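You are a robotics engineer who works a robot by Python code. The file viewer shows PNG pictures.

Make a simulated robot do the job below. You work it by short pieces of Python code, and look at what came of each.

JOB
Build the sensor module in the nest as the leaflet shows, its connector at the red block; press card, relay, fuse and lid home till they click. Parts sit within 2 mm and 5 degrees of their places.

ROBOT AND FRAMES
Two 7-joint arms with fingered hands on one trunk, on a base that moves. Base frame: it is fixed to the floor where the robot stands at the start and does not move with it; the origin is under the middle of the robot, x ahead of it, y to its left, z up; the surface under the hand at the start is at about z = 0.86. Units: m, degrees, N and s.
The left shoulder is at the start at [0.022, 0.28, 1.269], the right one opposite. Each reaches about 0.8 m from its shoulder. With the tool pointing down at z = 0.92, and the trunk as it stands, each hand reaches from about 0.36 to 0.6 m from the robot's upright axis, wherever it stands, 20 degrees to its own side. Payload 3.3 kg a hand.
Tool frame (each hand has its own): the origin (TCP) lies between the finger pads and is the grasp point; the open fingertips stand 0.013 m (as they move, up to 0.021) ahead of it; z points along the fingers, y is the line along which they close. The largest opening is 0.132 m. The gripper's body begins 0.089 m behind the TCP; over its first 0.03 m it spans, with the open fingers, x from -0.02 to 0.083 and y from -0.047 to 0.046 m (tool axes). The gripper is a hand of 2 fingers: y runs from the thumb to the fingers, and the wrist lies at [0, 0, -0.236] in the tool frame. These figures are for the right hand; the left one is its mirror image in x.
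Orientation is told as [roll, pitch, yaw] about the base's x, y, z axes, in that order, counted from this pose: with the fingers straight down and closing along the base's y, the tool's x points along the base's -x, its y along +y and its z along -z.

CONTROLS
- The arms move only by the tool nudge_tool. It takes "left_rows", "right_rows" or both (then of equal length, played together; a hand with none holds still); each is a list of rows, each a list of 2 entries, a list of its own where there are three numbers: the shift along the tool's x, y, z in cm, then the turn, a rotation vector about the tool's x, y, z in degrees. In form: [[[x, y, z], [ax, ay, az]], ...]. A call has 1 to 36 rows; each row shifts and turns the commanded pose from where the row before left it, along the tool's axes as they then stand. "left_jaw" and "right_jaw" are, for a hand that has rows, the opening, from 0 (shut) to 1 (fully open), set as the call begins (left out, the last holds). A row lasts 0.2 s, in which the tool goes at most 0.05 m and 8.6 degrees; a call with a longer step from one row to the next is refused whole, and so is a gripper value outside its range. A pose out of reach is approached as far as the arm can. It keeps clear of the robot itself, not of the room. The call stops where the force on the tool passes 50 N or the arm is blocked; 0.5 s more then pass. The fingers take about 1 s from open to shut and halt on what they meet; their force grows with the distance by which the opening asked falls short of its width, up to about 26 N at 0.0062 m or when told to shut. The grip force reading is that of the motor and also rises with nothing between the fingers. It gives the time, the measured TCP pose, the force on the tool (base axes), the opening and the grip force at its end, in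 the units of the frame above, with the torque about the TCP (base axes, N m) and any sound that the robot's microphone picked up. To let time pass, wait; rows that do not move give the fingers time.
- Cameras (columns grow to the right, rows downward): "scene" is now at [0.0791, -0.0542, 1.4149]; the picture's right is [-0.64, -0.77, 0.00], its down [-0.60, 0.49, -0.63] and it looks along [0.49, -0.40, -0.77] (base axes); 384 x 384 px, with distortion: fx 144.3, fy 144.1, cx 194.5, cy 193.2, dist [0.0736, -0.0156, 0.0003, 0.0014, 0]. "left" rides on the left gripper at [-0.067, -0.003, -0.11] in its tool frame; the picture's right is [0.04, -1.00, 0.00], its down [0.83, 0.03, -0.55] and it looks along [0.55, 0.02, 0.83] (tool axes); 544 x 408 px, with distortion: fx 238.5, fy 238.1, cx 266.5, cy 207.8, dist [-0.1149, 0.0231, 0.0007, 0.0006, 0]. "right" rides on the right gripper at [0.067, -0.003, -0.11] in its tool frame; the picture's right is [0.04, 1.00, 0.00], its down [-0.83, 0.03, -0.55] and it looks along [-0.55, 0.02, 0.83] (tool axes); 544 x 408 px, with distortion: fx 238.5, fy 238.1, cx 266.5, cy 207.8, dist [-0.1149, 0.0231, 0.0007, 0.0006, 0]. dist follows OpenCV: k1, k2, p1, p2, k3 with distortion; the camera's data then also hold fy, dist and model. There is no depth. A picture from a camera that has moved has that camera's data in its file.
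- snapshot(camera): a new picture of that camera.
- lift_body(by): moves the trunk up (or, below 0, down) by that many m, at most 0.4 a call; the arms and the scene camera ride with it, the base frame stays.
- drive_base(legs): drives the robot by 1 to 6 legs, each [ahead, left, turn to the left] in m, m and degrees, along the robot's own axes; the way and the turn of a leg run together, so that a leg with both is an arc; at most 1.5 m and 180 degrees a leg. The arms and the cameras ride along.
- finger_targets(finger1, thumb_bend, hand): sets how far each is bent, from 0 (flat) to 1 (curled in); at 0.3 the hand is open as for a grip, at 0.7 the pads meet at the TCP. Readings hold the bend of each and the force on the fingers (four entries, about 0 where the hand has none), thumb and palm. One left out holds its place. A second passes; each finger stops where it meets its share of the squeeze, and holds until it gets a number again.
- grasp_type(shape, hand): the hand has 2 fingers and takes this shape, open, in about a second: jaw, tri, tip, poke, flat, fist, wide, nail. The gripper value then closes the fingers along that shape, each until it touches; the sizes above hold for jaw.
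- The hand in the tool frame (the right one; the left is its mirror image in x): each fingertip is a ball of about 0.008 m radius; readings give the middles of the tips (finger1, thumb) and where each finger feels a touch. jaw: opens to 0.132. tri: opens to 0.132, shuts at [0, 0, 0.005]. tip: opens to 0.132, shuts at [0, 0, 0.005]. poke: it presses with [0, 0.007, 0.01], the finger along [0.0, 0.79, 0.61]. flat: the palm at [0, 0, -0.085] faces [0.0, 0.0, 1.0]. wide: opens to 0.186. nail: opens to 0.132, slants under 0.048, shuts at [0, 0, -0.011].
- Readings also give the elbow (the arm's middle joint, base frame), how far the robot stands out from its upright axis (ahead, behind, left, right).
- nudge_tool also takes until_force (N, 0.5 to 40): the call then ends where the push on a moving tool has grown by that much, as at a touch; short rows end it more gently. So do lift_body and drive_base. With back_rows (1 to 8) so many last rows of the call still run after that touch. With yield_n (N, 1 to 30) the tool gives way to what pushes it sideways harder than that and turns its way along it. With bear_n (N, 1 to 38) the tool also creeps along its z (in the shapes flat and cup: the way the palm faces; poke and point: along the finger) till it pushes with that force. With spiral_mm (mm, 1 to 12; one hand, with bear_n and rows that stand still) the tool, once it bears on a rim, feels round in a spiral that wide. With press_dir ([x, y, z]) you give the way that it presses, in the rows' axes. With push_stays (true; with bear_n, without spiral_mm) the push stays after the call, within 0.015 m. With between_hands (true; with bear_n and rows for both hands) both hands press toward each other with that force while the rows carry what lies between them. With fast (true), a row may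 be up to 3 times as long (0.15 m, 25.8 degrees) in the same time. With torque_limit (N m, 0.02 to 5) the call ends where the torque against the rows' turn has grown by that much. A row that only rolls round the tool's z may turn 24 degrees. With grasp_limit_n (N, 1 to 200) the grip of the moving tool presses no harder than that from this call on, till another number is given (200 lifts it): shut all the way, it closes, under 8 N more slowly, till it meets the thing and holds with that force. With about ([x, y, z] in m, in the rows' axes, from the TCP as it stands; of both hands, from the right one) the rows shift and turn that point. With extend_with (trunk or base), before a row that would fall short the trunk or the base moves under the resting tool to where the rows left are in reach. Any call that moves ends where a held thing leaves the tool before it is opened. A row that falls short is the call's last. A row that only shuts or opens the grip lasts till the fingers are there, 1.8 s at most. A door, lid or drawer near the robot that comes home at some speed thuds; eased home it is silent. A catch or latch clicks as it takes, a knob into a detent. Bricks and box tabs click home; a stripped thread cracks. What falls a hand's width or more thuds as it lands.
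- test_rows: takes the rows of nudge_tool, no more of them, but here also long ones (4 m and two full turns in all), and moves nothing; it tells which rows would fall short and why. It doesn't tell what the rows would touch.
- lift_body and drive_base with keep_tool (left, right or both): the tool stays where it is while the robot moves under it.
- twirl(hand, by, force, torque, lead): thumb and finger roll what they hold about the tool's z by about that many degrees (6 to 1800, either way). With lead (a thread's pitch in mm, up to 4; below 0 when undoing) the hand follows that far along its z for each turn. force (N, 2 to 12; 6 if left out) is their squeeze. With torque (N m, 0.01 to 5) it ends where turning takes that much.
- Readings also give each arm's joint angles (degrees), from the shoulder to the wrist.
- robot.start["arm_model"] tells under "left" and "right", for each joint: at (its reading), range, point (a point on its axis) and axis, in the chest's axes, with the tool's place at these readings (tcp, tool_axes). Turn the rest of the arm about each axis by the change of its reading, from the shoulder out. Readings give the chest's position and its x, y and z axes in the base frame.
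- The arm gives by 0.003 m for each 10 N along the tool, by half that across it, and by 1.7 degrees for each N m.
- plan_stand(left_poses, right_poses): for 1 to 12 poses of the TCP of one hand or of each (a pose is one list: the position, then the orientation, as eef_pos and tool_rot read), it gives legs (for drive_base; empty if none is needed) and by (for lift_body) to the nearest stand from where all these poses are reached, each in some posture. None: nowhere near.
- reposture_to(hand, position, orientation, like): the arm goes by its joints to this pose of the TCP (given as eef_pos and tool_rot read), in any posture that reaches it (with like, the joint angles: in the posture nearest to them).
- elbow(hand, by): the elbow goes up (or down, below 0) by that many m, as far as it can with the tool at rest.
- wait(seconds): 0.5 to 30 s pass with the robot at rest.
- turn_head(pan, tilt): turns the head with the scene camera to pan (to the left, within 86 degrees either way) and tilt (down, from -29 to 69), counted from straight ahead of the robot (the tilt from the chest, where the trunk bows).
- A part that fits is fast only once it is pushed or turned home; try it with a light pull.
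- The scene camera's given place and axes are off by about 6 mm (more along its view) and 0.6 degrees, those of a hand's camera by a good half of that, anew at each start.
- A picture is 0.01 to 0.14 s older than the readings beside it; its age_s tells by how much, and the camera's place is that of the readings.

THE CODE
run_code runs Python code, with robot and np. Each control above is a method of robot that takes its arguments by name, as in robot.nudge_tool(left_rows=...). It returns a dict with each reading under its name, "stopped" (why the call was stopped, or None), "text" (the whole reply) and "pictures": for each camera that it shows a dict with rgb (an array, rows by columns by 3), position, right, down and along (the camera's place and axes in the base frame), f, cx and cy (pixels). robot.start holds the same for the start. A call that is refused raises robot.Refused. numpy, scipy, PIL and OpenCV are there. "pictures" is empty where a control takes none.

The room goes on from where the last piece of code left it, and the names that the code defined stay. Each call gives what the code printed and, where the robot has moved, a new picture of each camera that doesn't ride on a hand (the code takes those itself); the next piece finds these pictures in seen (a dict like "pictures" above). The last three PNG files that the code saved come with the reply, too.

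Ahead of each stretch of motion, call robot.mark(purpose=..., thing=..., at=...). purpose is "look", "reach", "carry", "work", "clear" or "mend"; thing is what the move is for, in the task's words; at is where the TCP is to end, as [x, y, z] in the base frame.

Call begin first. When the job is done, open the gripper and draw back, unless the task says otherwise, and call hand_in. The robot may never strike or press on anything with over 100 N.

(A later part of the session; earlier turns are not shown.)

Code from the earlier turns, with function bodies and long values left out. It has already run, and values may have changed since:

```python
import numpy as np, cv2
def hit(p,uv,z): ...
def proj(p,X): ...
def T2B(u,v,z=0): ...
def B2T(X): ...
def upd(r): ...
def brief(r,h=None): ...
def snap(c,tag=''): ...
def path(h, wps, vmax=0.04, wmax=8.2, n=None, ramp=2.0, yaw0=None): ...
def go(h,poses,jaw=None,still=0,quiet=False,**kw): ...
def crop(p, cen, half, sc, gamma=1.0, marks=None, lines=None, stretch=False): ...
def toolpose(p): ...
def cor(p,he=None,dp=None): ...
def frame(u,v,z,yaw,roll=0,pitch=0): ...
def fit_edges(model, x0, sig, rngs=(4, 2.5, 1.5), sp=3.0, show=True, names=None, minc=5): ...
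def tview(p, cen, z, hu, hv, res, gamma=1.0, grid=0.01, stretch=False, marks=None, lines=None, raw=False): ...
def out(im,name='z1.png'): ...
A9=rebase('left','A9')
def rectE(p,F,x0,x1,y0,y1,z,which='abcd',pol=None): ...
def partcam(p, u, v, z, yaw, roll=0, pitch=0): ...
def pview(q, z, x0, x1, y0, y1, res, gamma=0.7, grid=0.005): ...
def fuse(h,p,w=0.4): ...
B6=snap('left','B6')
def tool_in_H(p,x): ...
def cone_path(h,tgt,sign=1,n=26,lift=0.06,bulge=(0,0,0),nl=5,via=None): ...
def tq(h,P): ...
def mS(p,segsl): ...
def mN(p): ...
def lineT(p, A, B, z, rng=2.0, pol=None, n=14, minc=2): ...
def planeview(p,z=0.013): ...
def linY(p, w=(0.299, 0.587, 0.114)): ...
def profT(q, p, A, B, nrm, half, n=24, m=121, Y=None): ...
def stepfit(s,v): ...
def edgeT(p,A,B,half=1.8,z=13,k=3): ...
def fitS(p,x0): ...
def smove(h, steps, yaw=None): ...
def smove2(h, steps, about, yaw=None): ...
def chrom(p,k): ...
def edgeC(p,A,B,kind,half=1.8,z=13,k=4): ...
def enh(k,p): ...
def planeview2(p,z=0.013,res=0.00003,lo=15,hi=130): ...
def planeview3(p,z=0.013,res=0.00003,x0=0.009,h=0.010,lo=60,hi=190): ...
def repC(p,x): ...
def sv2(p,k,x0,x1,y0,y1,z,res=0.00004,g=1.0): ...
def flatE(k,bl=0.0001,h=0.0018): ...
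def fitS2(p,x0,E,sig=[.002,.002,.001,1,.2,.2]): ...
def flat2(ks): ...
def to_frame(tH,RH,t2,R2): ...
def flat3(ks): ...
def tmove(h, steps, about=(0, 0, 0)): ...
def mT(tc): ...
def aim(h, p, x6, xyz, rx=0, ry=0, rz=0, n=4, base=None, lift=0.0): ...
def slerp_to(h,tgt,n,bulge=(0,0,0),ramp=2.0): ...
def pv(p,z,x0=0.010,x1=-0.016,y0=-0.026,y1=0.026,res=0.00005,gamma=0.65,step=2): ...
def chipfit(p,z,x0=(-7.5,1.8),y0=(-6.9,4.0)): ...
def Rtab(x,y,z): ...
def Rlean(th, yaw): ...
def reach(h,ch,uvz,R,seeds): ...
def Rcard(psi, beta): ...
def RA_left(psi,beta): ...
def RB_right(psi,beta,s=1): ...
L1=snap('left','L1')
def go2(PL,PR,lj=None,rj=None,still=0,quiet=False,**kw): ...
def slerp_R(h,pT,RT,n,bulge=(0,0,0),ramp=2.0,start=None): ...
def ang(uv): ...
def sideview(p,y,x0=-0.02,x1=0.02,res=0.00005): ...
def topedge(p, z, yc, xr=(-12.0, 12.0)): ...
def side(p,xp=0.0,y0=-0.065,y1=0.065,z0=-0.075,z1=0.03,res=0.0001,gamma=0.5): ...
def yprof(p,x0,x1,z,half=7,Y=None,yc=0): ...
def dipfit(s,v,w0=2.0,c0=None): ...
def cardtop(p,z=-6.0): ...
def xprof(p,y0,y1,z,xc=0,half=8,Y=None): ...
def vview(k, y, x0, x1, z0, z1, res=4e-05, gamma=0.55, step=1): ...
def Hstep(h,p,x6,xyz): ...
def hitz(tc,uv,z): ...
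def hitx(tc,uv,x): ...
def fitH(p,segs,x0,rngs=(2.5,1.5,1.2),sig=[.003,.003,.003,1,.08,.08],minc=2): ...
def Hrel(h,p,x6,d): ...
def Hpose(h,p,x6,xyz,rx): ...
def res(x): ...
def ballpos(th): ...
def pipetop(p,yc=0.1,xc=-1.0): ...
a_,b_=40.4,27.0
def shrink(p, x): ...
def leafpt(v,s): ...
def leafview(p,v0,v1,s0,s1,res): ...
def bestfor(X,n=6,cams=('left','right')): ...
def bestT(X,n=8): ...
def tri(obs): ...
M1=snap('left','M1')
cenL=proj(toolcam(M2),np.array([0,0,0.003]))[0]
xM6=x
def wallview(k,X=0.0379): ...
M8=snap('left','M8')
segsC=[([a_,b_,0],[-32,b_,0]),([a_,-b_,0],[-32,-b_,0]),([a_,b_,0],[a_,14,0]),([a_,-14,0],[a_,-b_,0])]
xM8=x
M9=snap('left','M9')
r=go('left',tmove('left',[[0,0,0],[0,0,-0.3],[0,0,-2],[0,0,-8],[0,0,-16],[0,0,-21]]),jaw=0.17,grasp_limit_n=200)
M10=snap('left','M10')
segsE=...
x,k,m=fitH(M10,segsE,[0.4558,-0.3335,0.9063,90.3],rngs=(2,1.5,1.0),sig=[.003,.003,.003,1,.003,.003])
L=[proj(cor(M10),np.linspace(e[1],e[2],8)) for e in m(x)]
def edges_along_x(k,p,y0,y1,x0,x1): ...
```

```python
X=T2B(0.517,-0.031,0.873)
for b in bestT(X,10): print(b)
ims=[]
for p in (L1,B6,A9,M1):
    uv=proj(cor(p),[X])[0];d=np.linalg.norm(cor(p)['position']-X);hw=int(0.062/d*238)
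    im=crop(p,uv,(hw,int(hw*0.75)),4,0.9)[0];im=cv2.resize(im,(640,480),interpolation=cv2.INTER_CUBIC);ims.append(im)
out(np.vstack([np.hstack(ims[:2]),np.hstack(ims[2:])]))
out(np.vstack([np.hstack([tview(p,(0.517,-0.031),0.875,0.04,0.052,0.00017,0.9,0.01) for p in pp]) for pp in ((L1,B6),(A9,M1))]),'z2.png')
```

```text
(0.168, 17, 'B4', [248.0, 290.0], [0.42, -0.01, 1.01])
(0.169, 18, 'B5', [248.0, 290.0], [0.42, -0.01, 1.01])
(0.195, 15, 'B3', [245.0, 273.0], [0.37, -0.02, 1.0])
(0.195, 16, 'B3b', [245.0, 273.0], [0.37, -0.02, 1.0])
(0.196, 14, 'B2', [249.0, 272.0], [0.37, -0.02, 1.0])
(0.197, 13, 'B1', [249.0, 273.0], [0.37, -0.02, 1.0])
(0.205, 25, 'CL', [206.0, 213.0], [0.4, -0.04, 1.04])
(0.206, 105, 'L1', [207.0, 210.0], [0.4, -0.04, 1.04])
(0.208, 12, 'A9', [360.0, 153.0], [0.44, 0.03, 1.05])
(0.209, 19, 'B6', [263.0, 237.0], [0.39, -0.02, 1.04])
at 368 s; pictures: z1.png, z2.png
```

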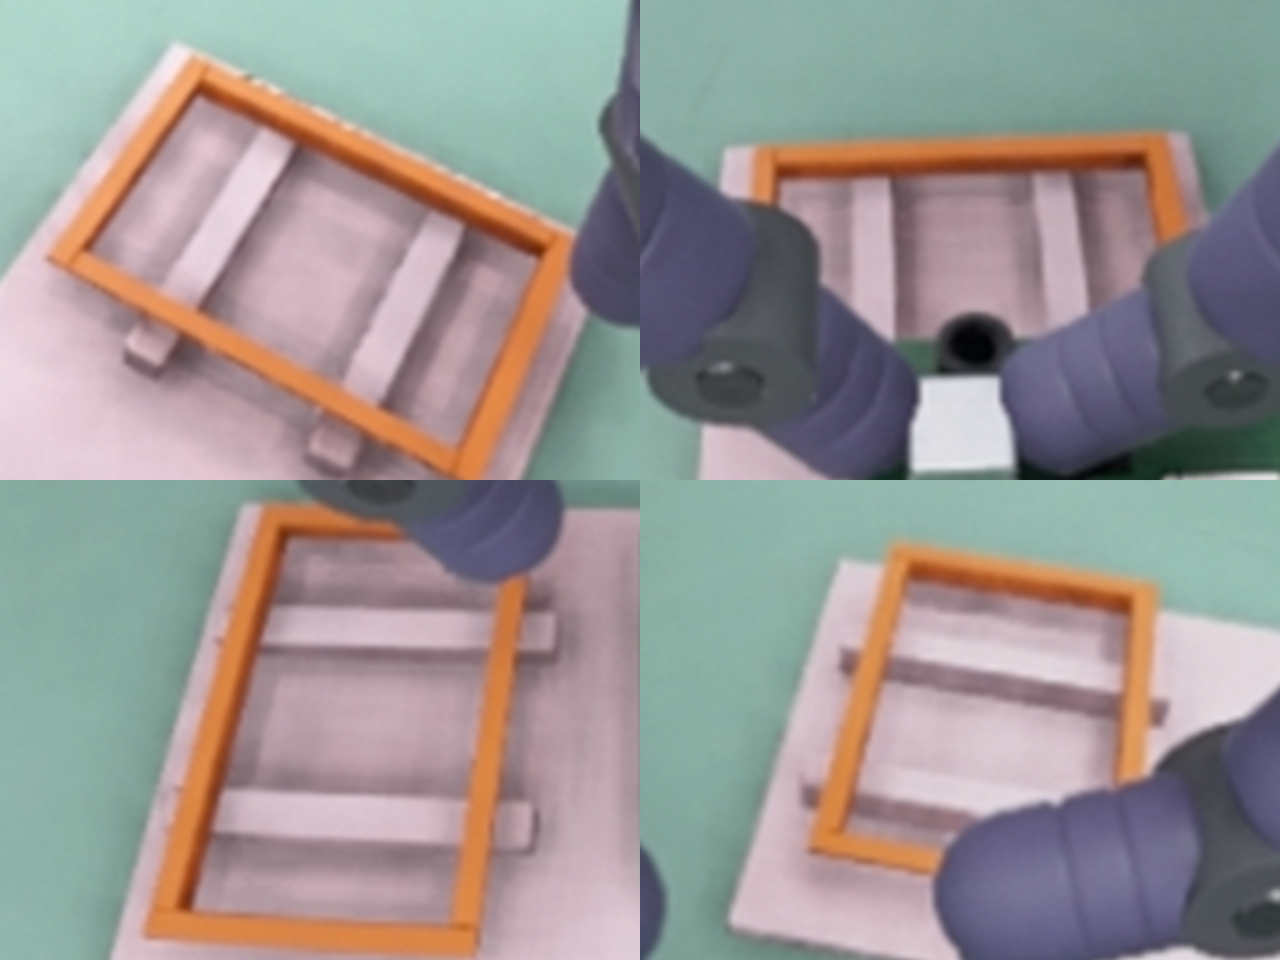

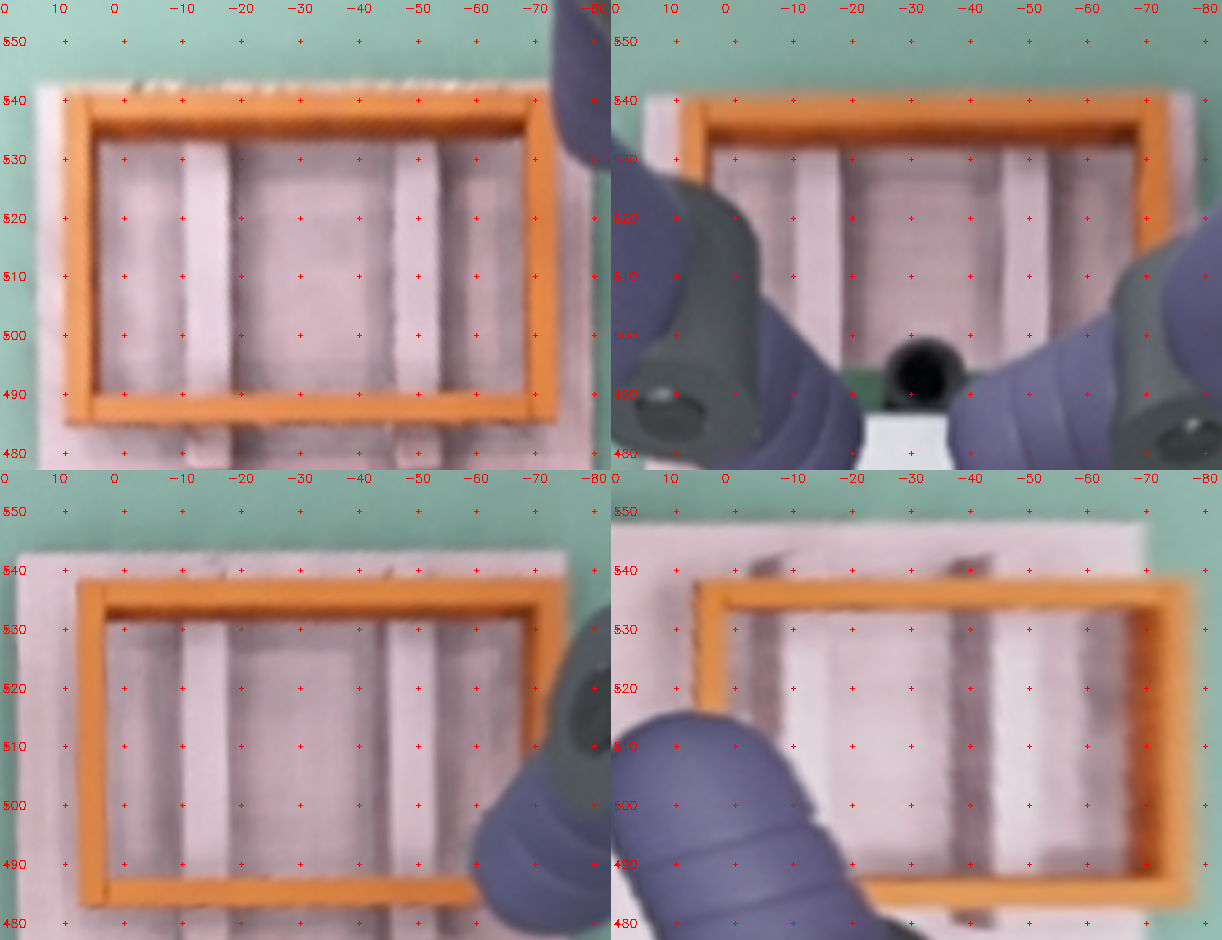

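```python
robot.mark(purpose='reach',thing='gasket',at=list(T2B(0.5107,-0.0325,0.873)))
fuse('left',M10)
P=path('left',[[0.459,-0.265,0.942,-70],[0.485,-0.14,0.945,10],[0.509,-0.04,0.91,83],[0.5107,-0.0325,0.888,90.3]],vmax=0.035,wmax=8.3,ramp=2)
print(len(P))
r=go('left',P,jaw=0.43,still=1)
print(r['left_fingertips'])
M11=snap('left','M11')
out(crop(M11,cenL+[0,-20],(135,115),4.5,0.9)[0],'z2.png')
print(B2T(toolpose(M11)[0]).round(4),B2T(M11['tcp']).round(4))
```

```text
act [0.4569, -0.2916, 0.9253, 0.2317, -0.2196, -89.5994] diff [-0.3, -0.7, 0.7, 0.0, -0.1, 0.0]
24
t=374.2 stop=None
 left T[ 0.5099 -0.0329  0.8899] rpy[ 0.1 -0.1 90.1] F[0.4 0.1 0.7] M[-0.   -0.02  0.01] w=0.0563 g=0.1 q=[ 112.   53. -121.  112.  -72.    6.   -6.]
  left joints allow a turn about the tool's z of: [170.0, -180.0]
  cmd [ 0.5107 -0.0325  0.888   0.      0.     90.3   ]
[[0.0003, 0.0355, -0.0051], [0.0005, -0.0367, -0.0041]]
[ 0.5077 -0.0312  0.8883] [ 0.5099 -0.0329  0.8899]
at 374 s; pictures: scene, z2.png
```

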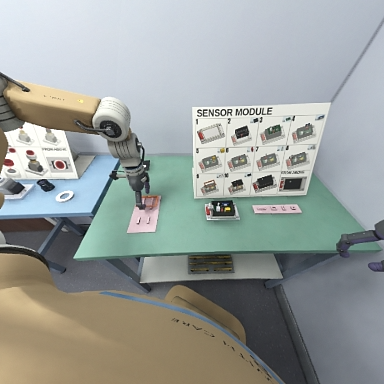

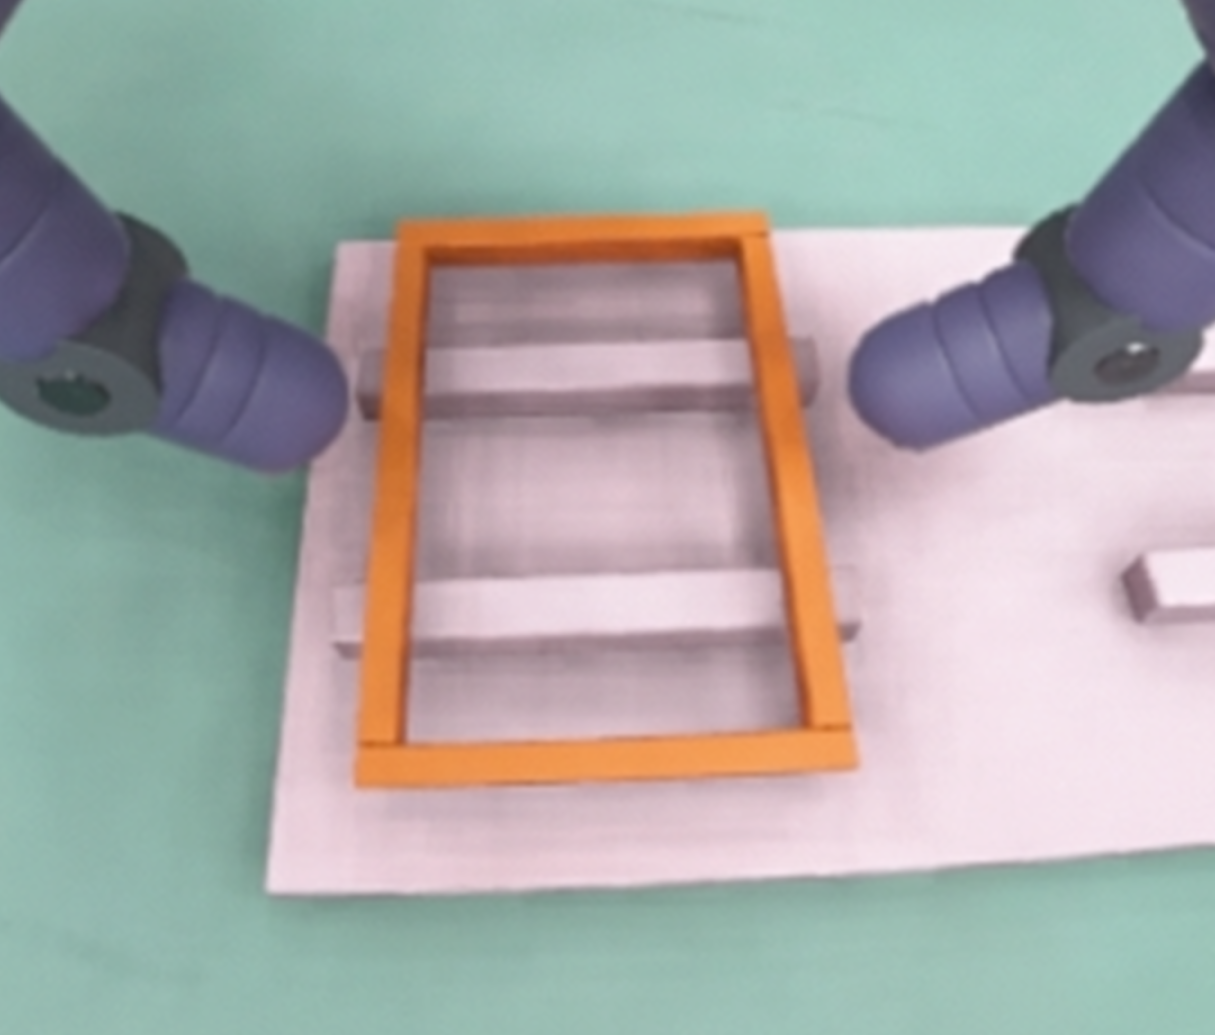

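```python
def gmodel(ps):
    def m(x):
        F=frame(*x[:4],0,0);A,B,w=x[4],x[5],x[6];E=[]
        for p,sel in ps:
            E+=rectE(p,F,-A,A,-B,B,0,sel[0])+rectE(p,F,-A+w,A-w,-B+w,B-w,0,sel[1])
        return E
    return m
m=gmodel([(M11,('abcd','abc')),(L1,('abd','bcd')),(A9,('abc','bc')),(M1,('a','a')),(B6,('a',''))])
xg=fit_edges(m,[0.5107,-0.0325,0.8785,90.3,0.0406,0.0272,0.0046],[.003,.003,.003,1,.001,.001,.0005],rngs=(3,2,1.5),names='u v z yaw A B w'.split(),minc=3)
m=gmodel([(M11,('abcd','abc'))])
x=fit_edges(m,xg,[.003,.003,.0003,1,.001,.001,.0005],rngs=(3,2,1.5),names='u v z yaw A B w'.split(),minc=3);xg11=x
tH,RH=tool_in_H(M11,[*x[:4],0,0]);print(tH*1000,RH.round(3))
ims=[]
for z in (0.864,0.868):
    ims.append(np.hstack([tview(p,(0.540,0.008),z,0.02,0.02,0.000125,0.9,0.004) for p in (M11,L1,A9,M1)]))
out(np.vstack(ims))
```

```text
fit u=0.5094(0.0000) v=-0.0313(0.0001) z=0.8787(0.0001) yaw=90.1959(0.0723) A=0.0406(0.0001) B=0.0272(0.0000) w=0.0046(0.0001) medres 0.28 n=465
fit u=0.5092(0.0000) v=-0.0311(0.0004) z=0.8787(0.0006) yaw=90.1358(0.0791) A=0.0407(0.0002) B=0.0271(0.0001) w=0.0051(0.0001) medres 0.18 n=238
[-0.04988689  1.51634676  9.59882608] [[-1.     0.001  0.002]
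 [ 0.001  1.     0.003]
 [-0.002  0.003 -1.   ]]
at 374 s; pictures: z1.png
```

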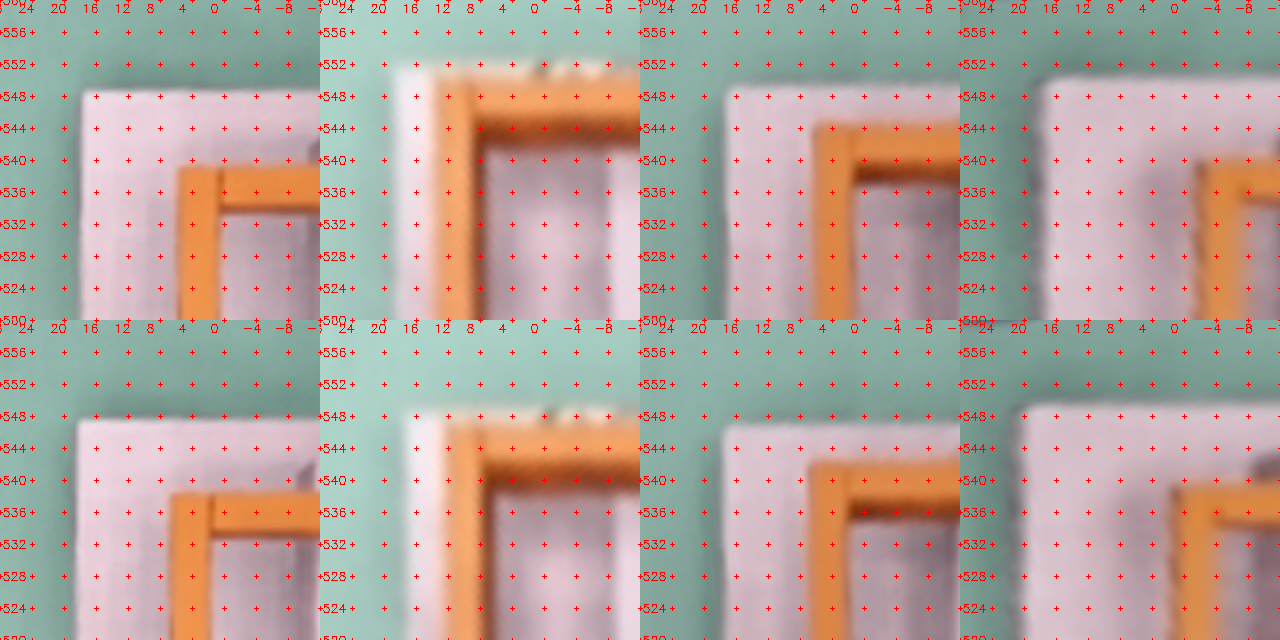

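```python
fuse('left',M11)
r=go('left',tmove('left',[[0,-0.1,1.5],[0,-0.2,5.5],[0,-0.2,10.5],[0,-0.2,13.1]]),jaw=0.462,still=1)
print(r['left_fingertips'])
M12=snap('left','M12')
def fitG(p,x0,sel=('abcd','abc'),rngs=(3,2,1.2),sig=[.003,.003,.003,1.5,.003,.003],gap=12):
    A,B,w=40.65,27.15,4.9
    segs=[([A,B,0],[A,-B,0]),([-A,B,0],[-A,-B,0]),([A-w,B-w,0],[A-w,-B+w,0])]
    for s in (1,-1): segs+=[([A,s*B,0],[gap,s*B,0]),([-A,s*B,0],[-gap-14,s*B,0])]
    return fitH(p,segs,x0,rngs=rngs,sig=sig,minc=3)
x,k,m=fitG(M12,xg11);xG12=x
tH,RH=tool_in_H(M12,x);print('gasket in tool',(-RH.T@tH*1000).round(2))
L=[proj(cor(M12),np.linspace(e[1],e[2],8)) for e in m(x)]
out(crop(M12,cenL+[0,-20],(135,100),4.5,0.9,lines=L)[0],'z2.png')
```

```text
act [0.5096, -0.0322, 0.8886, 0.077, -0.0666, 90.1789] diff [-1.1, 0.3, 0.6, 0.1, -0.1, -0.1]
t=375.3 stop=None
 left T[ 0.5123 -0.0328  0.8758] rpy[ 0.1 -0.1 90.1] F[-0.7  0.8 -1.3] M[-0.03 -0.02  0.01] w=0.0594 g=0.0 q=[ 110.   53. -122.  111.  -71.    5.   -7.]
  left joints allow a turn about the tool's z of: [170.0, -180.0]
  cmd [ 0.5098 -0.0322  0.8755  0.077  -0.0666 90.1789]
[[0.0001, 0.0378, -0.0019], [-0.0006, -0.0382, -0.0031]]
fit u=0.5103(0.0000) v=-0.0276(0.0001) z=0.8800(0.0001) yaw=90.2450(0.0870) roll=0.0001(0.0060) pitch=0.0002(0.0060) medres 0.08 n=117
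gasket in tool [-5.67 -0.41 -2.95]
at 375 s; pictures: scene, z2.png
```

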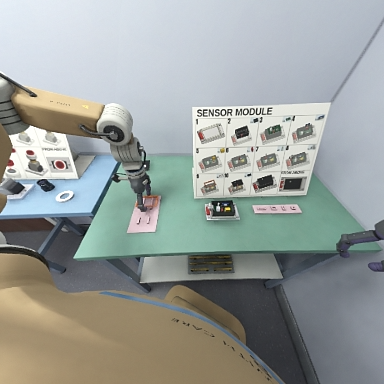

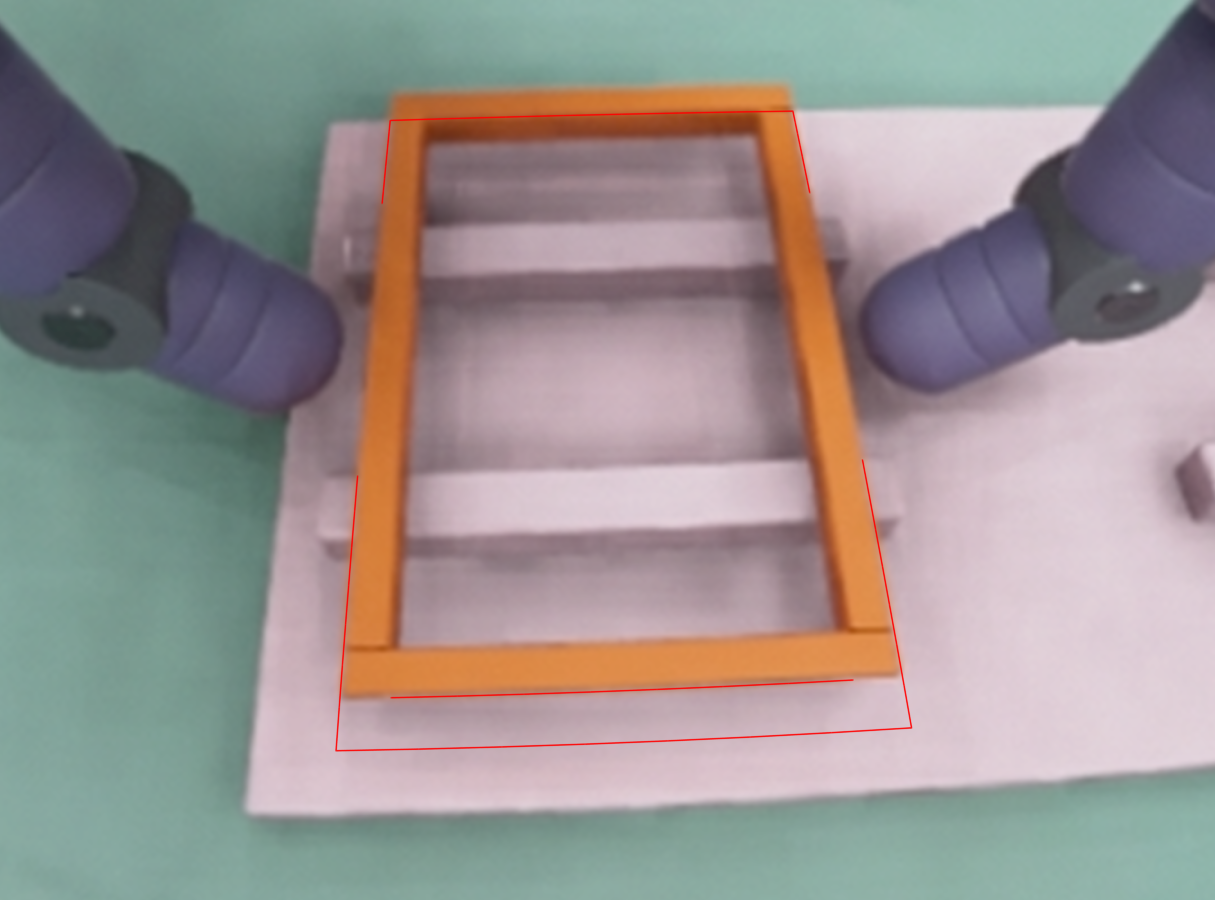

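```python
def orange(p):
    im=p['rgb'].astype(np.float32);o=(im[...,0]-im[...,2])/(im[...,0]+im[...,2]+20);q=dict(p);q['rgb']=np.dstack([np.clip(o*500,0,255)]*3).astype(np.uint8);q.pop('fl',None);return q,o
def fitG(p,x0,free=False,show=True):
    q,o=orange(p);A,B=40.65,27.15
    msk=(o>0.22).astype(np.uint8);n,lab,st,_=cv2.connectedComponentsWithStats(msk);keep=[i for i in range(1,n) if st[i,4]>150]
    ys,xs=np.nonzero(np.isin(lab,keep));X=B2T_(hit(cor(p),np.c_[xs,ys].astype(float),x0[2]))
    x0=np.array(x0[:4],float);x0[:2]=(np.percentile(X[:,:2],0.5,axis=0)+np.percentile(X[:,:2],99.5,axis=0))/2
    segs=[([A,B,0],[A,-B,0]),([-A,B,0],[-A,-B,0])]
    for s in (1,-1): segs+=[([A,s*B,0],[8,s*B,0]),([-A,s*B,0],[-20,s*B,0])]
    x,k,m=fitH(q,segs,x0,rngs=(3.5,2,1.2),sig=[.003,.003,.003,1.5]+([2,2] if free else [.003,.003]),minc=8)
    return x,partcam(p,*x),m
B2T_=lambda X:np.array([B2T(q) for q in X])
for p in (M11,M12):
    x,k,m=fitG(p,xg11);tH,RH=tool_in_H(p,x);print('gasket in tool',(-RH.T@tH*1000).round(2))
xG12=x
L=[proj(cor(M12),np.linspace(e[1],e[2],8)) for e in m(x)]
out(crop(M12,cenL+[0,-20],(135,100),4.5,0.9,lines=L)[0],'z2.png')
out(pv(M12,-0.0025,x0=0.012,x1=-0.012,y0=-0.040,y1=0.040,res=0.00007,gamma=0.9))
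```

```text
numpy/_core/fromnumeric.py:3860: RuntimeWarning: Mean of empty slice.
  return _methods._mean(a, axis=axis, dtype=dtype,
numpy/_core/_methods.py:144: RuntimeWarning: invalid value encountered in scalar divide
  ret = ret.dtype.type(ret / rcount)
fit u=0.4886(0.0060) v=-0.1381(0.0060) z=0.8787(0.0060) yaw=90.1358(3.0000) roll=0.0000(0.0060) pitch=0.0000(0.0060) medres nan n=0
gasket in tool [106.94  19.31   9.42]
fit u=0.4895(0.0060) v=-0.1424(0.0060) z=0.8787(0.0060) yaw=90.1358(3.0000) roll=0.0000(0.0060) pitch=0.0000(0.0060) medres nan n=0
gasket in tool [109.01  20.86  -1.71]
at 375 s; pictures: z2.png, z1.png
```

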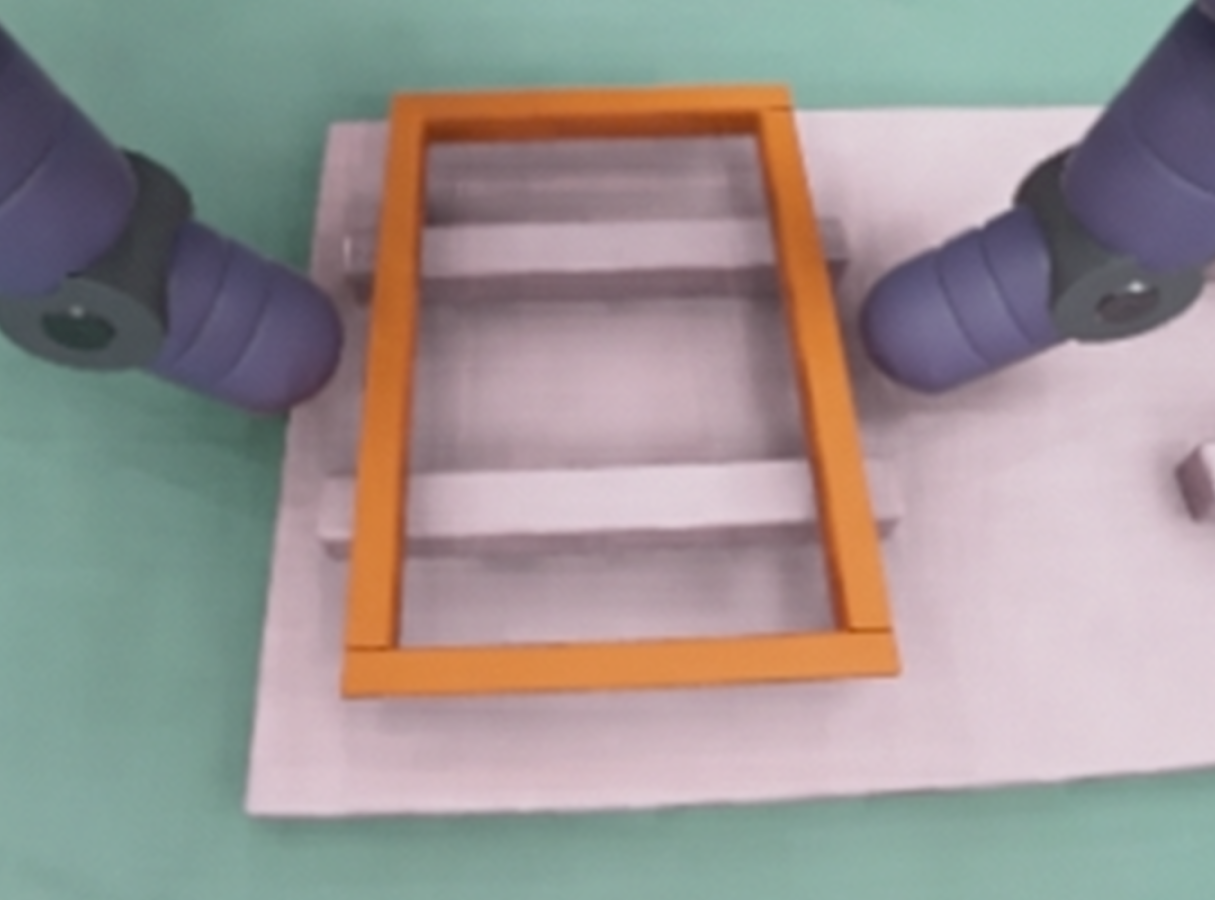

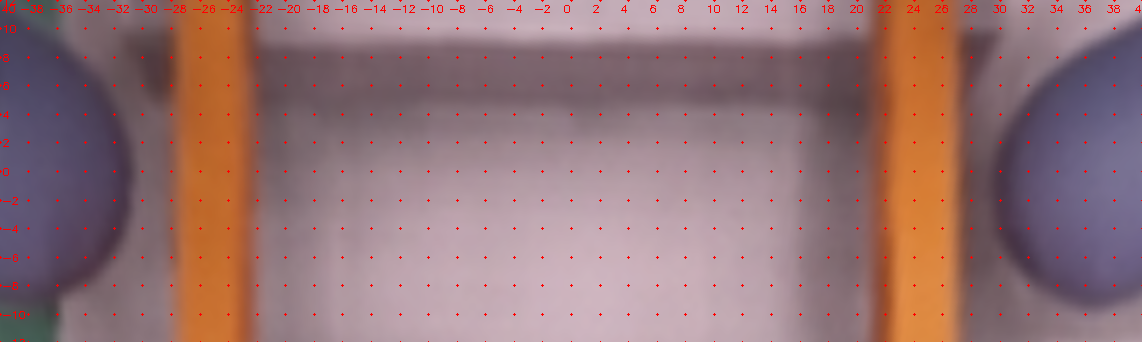

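```python
def fitG(p,x0,free=False,show=True):
    q,o=orange(p);A,B=40.65,27.15
    im=p['rgb'].astype(np.float32);msk=((o>0.25)&(im[...,1]>1.25*im[...,2])).astype(np.uint8)
    ys,xs=np.nonzero(msk);X=B2T_(hit(cor(p),np.c_[xs,ys].astype(float),x0[2]))
    X=X[(abs(X[:,0]-x0[0])<0.036)&(abs(X[:,1]-x0[1])<0.05)]
    x0=np.array(x0[:4],float);x0[:2]=(np.percentile(X[:,:2],0.5,axis=0)+np.percentile(X[:,:2],99.5,axis=0))/2
    segs=[([A,B,0],[A,-B,0]),([-A,B,0],[-A,-B,0])]
    for s in (1,-1): segs+=[([A,s*B,0],[8,s*B,0]),([-A,s*B,0],[-20,s*B,0])]
    x,k,m=fitH(q,segs,x0,rngs=(3.5,2,1.2),sig=[.003,.003,.003,1.5]+([2,2] if free else [.003,.003]),minc=8)
    return x,partcam(p,*x),m
for p in (M11,M12):
    x,k,m=fitG(p,xg11);tH,RH=tool_in_H(p,x);print('gasket in tool',(-RH.T@tH*1000).round(2))
xG12=x
L=[proj(cor(M12),np.linspace(e[1],e[2],8)) for e in m(x)]
out(crop(M12,cenL+[0,-20],(135,100),4.5,0.9,lines=L)[0],'z2.png')
```

```text
fit u=0.5093(0.0000) v=-0.0314(0.0001) z=0.8782(0.0001) yaw=90.1232(0.0910) roll=-0.0001(0.0060) pitch=0.0003(0.0060) medres 0.13 n=119
gasket in tool [ 0.29 -1.63 10.06]
fit u=0.5103(0.0000) v=-0.0327(0.0001) z=0.8797(0.0001) yaw=90.2773(0.0781) roll=0.0001(0.0060) pitch=0.0002(0.0060) medres 0.08 n=126
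gasket in tool [-0.55 -0.43 -2.72]
at 375 s; pictures: z2.png
```

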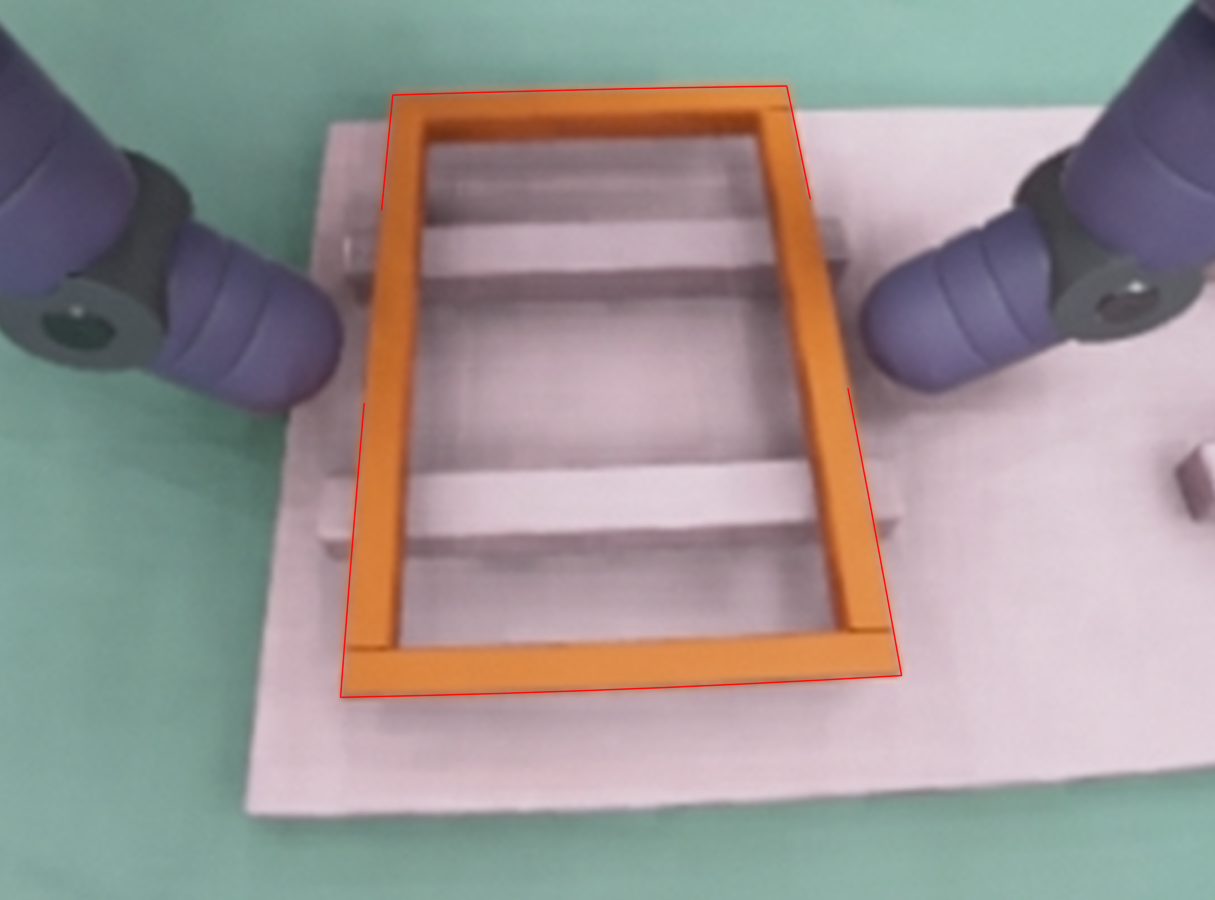

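```python
fuse('left',M12)
r=go('left',tmove('left',[[-0.1,0,1.0],[-0.3,0,2.8],[-0.3,0,3.9]]),jaw=0.428)
print(r['left_fingertips'],r['left_finger forces'])
r=go('left',[],jaw=0.0,grasp_limit_n=2.0,still=3)
print(r['left_fingertips'],r['left_finger forces'])
M13=snap('left','M13')
x,k,m=fitG(M13,xG12,free=True);xG13=x
tH,RH=tool_in_H(M13,x);print('gasket in tool',(-RH.T@tH*1000).round(2))
out(crop(M13,cenL+[0,-20],(135,100),4.5,0.9)[0],'z2.png')
```

```text
act [0.5106, -0.0327, 0.8761, 0.1165, -0.078, 90.1649] diff [0.8, -0.5, 0.5, 0.0, -0.0, -0.0]
t=376.4 stop=None
 left T[ 0.5108 -0.032   0.8734] rpy[ 0.  -0.1 90.1] F[-0.4  0.1  1.4] M[-0.01 -0.02  0.01] w=0.0575 g=9.6 q=[ 110.   53. -122.  110.  -70.    4.   -7.]
  left_touch: [[0.0006, 0.0271, -0.0029], [0.0004, -0.0283, -0.0041]]
  left joints allow a turn about the tool's z of: [170.0, -180.0]
  cmd [ 0.5106 -0.0324  0.8722  0.1165 -0.078  90.1649]
[[0.0, 0.0327, -0.0029], [0.0007, -0.0335, -0.0062]] [9.1, 0.0, 0.0, 0.0, 8.7, 0.1]
t=377.4 stop=None
 left T[ 0.5109 -0.0319  0.873 ] rpy[ 0.1 -0.1 90.1] F[ 0.5  0.2 -1. ] M[-0.01 -0.01 -0.02] w=0.0570 g=1.8 q=[ 110.   53. -122.  110.  -70.    4.   -7.]
  left_mean force: [-0.24, -0.06, 0.29]
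  left_touch: [[-0.0001, 0.0279, -0.0041], [-0.0002, -0.0277, -0.0043]]
  right_mean force: [-0.14, -0.41, 0.04]
  left joints allow a turn about the tool's z of: [170.0, -180.0]
  cmd [ 0.5106 -0.0324  0.8722  0.1165 -0.078  90.1649]
[[0.0002, 0.0351, -0.0039], [-0.0006, -0.035, -0.006]] [0.9, 0.0, 0.1, 0.0, 1.0, 0.0]
fit u=0.5116(0.0001) v=-0.0321(0.0001) z=0.8801(0.0001) yaw=90.0977(0.0915) roll=-0.1933(0.3054) pitch=0.1294(0.1283) medres 0.11 n=126
gasket in tool [ 0.12 -0.42 -6.23]
at 377 s; pictures: scene, z2.png
```

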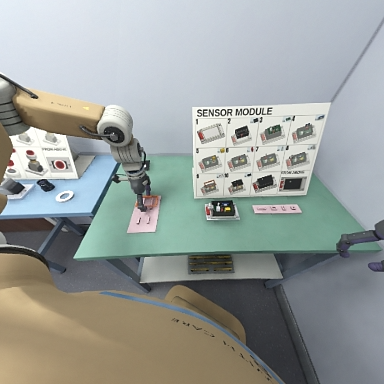

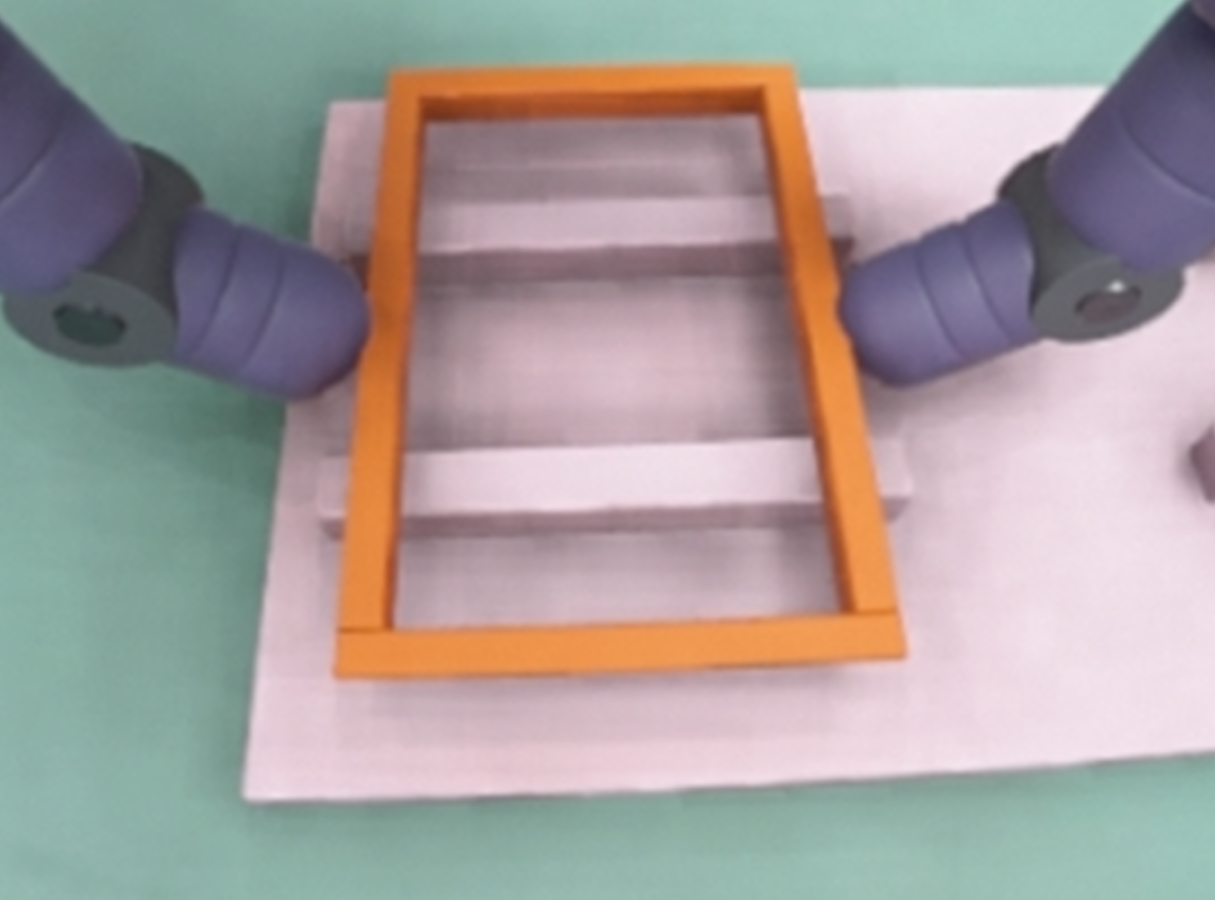

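```python
robot.mark(purpose='carry',thing='gasket',at=list(T2B(0.4558,-0.3335,0.902)))
r=go('left',tmove('left',[[0,0,-1.5],[0,0,-4],[0,0,-8],[0,0,-12]]),still=1)
print(r['left_fingertips'],r['left_finger forces'])
M14=snap('left','M14')
x0=np.array(xG13).copy();x0[2]+=0.011
x,k,m=fitG(M14,x0,free=True);xG14=x
tH,RH=tool_in_H(M14,x);print('gasket in tool',(-RH.T@tH*1000).round(2))
out(crop(M14,cenL+[0,-20],(135,100),4.5,0.9)[0],'z2.png')
```

```text
t=378.6 stop=None
 left T[ 0.5102 -0.0323  0.8851] rpy[ 0.1 -0.1 90.1] F[-0.3  0.1 -0.2] M[0.01 0.   0.03] w=0.0567 g=1.6 q=[ 112.   53. -121.  111.  -72.    6.   -7.]
  left_touch: [[0.0002, 0.0271, -0.0046], [-0.0007, -0.0286, -0.0053]]
  left joints allow a turn about the tool's z of: [170.0, -180.0]
  cmd [ 0.5106 -0.0324  0.8842  0.1165 -0.078  90.1649]
[[0.0002, 0.0351, -0.0039], [0.0002, -0.0345, -0.0085]] [0.7, 0.0, 0.0, 0.0, 0.5, 0.0]
fit u=0.5115(0.0001) v=-0.0301(0.0001) z=0.8908(0.0001) yaw=90.0786(0.0861) roll=-0.3958(0.2854) pitch=-0.6710(0.1193) medres 0.10 n=128
gasket in tool [ 0.22 -0.75 -6.33]
at 379 s; pictures: scene, z2.png
```

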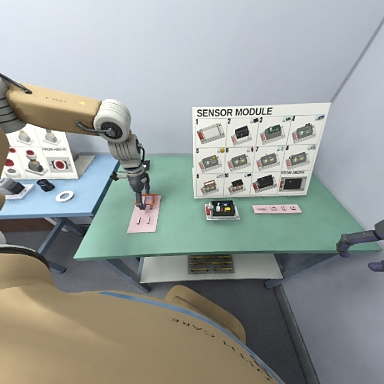

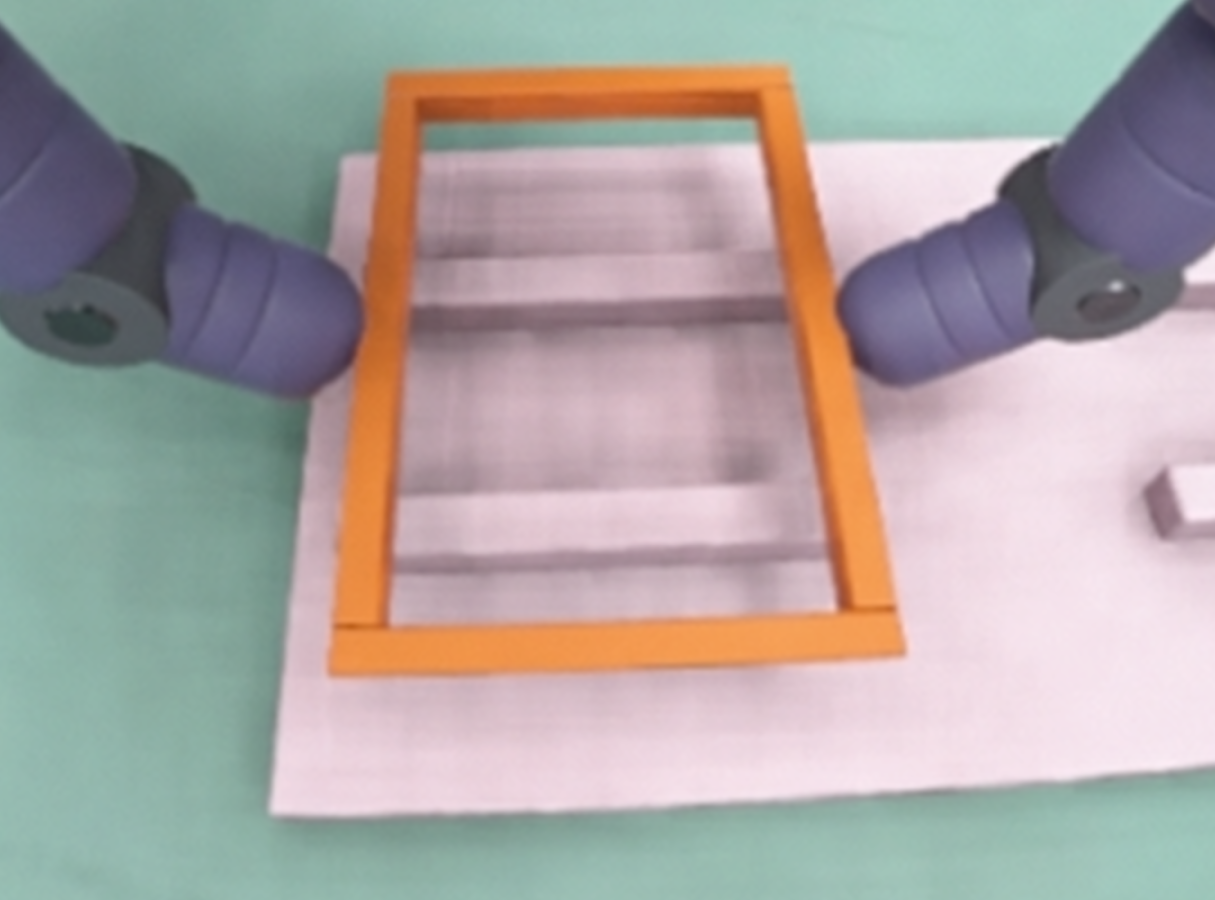

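```python
r=upd(robot.wait(seconds=1.5));brief(r,'left')
print(r['left_fingertips'],r['left_finger forces'])
M15=snap('left','M15')
x,k,m=fitG(M15,xG14,free=True);xG15=x
tH,RH=tool_in_H(M15,x);print('gasket in tool',(-RH.T@tH*1000).round(2))
out(np.vstack([pv(p,-0.005,x0=0.008,x1=-0.008,y0=-0.040,y1=0.040,res=0.00007,gamma=0.9) for p in (M13,M14,M15)]))
```

```text
t=380.1 stop=None
 left T[ 0.5103 -0.0323  0.8849] rpy[ 0.1 -0.1 90.1] F[-0.2  0.3  0.4] M[-0.04 -0.02  0.  ] w=0.0567 g=1.9 q=[ 112.   53. -121.  111.  -72.    6.   -7.]
  left_mean force: [-0.15, -0.15, -0.08]
  left_touch: [[-0.0001, 0.0272, -0.0036], [0.0007, -0.0283, -0.0056]]
  right_mean force: [0.19, -0.07, 0.04]
[[0.0002, 0.0351, -0.0039], [0.0002, -0.0345, -0.0085]] [0.5, 0.0, 0.1, 0.1, 0.5, 0.0]
fit u=0.5116(0.0001) v=-0.0300(0.0001) z=0.8907(0.0001) yaw=90.0770(0.0858) roll=-0.3788(0.2858) pitch=-0.7005(0.1185) medres 0.10 n=128
gasket in tool [ 0.22 -0.75 -6.33]
at 380 s; pictures: scene, z1.png
```

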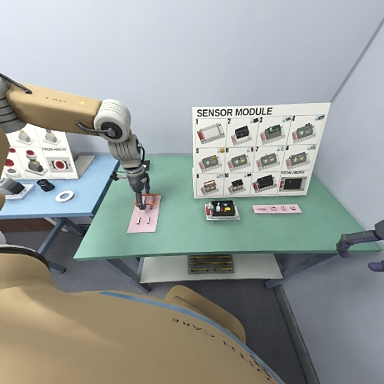

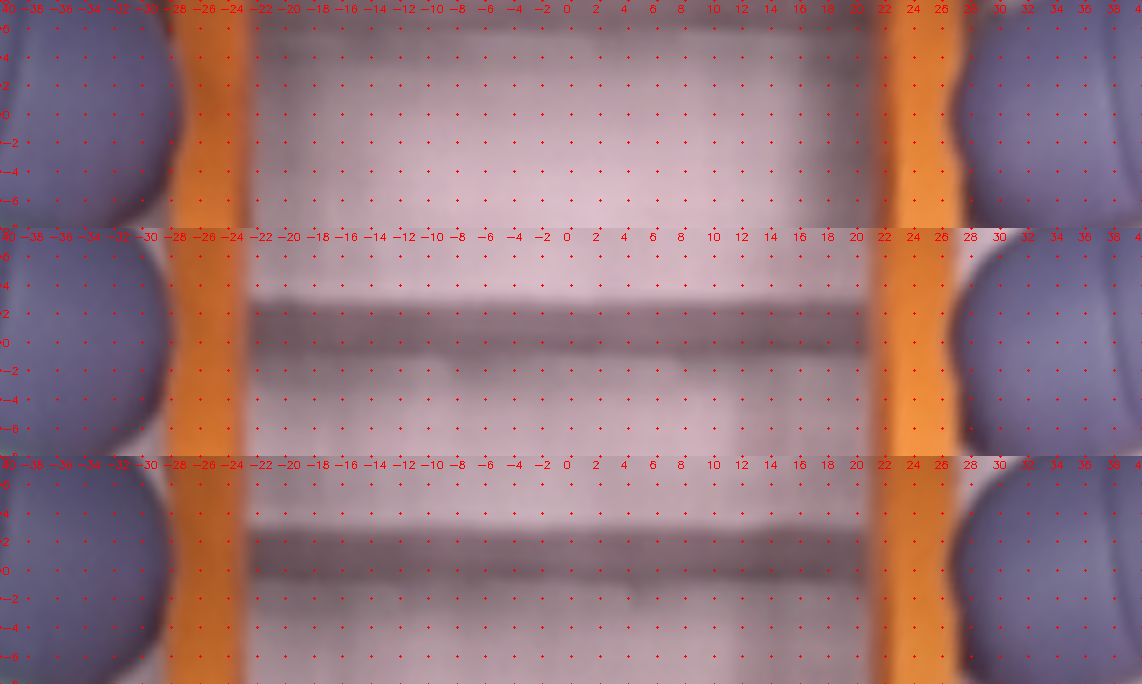

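```python
fuse('left',M15)
P=path('left',[[0.508,-0.040,0.905,90.2],[0.485,-0.13,0.93,90.3],[0.459,-0.28,0.932,90.5],[0.4560,-0.328,0.922,90.6],[0.4557,-0.3335,0.9125,90.6]],vmax=0.022,ramp=3)
print(len(P))
r=go('left',P,still=1,grasp_limit_n=3.0)
print(r['left_fingertips'],r['left_finger forces'])
M16=snap('left','M16')
out(crop(M16,cenL+[0,-20],(135,110),4.5,0.8)[0],'z2.png')
```

```text
act [0.5106, -0.0316, 0.8844, 0.1157, -0.0957, 90.1388] diff [-0.0, 0.8, 0.3, -0.0, -0.0, -0.0]
19
t=384.6 stop=None
 left T[ 0.4559 -0.3365  0.9107] rpy[ 0.1 -0.2 90.6] F[-0.2  0.4 -0.1] M[-0.01 -0.   -0.02] w=0.0564 g=2.8 q=[ 107.   -6. -118.   66.  -69.   26.   11.]
  left_touch: [[-0.0001, 0.0275, -0.0035], [0.0001, -0.0274, -0.0056]]
  left joints allow a turn about the tool's z of: [200.0, -170.0]
  cmd [ 0.4557 -0.3335  0.9125  0.      0.     90.6   ]
[[0.0009, 0.034, -0.0044], [-0.0005, -0.0342, -0.0075]] [1.3, 0.0, 0.1, 0.0, 1.3, 0.0]
at 385 s; pictures: scene, z2.png
```

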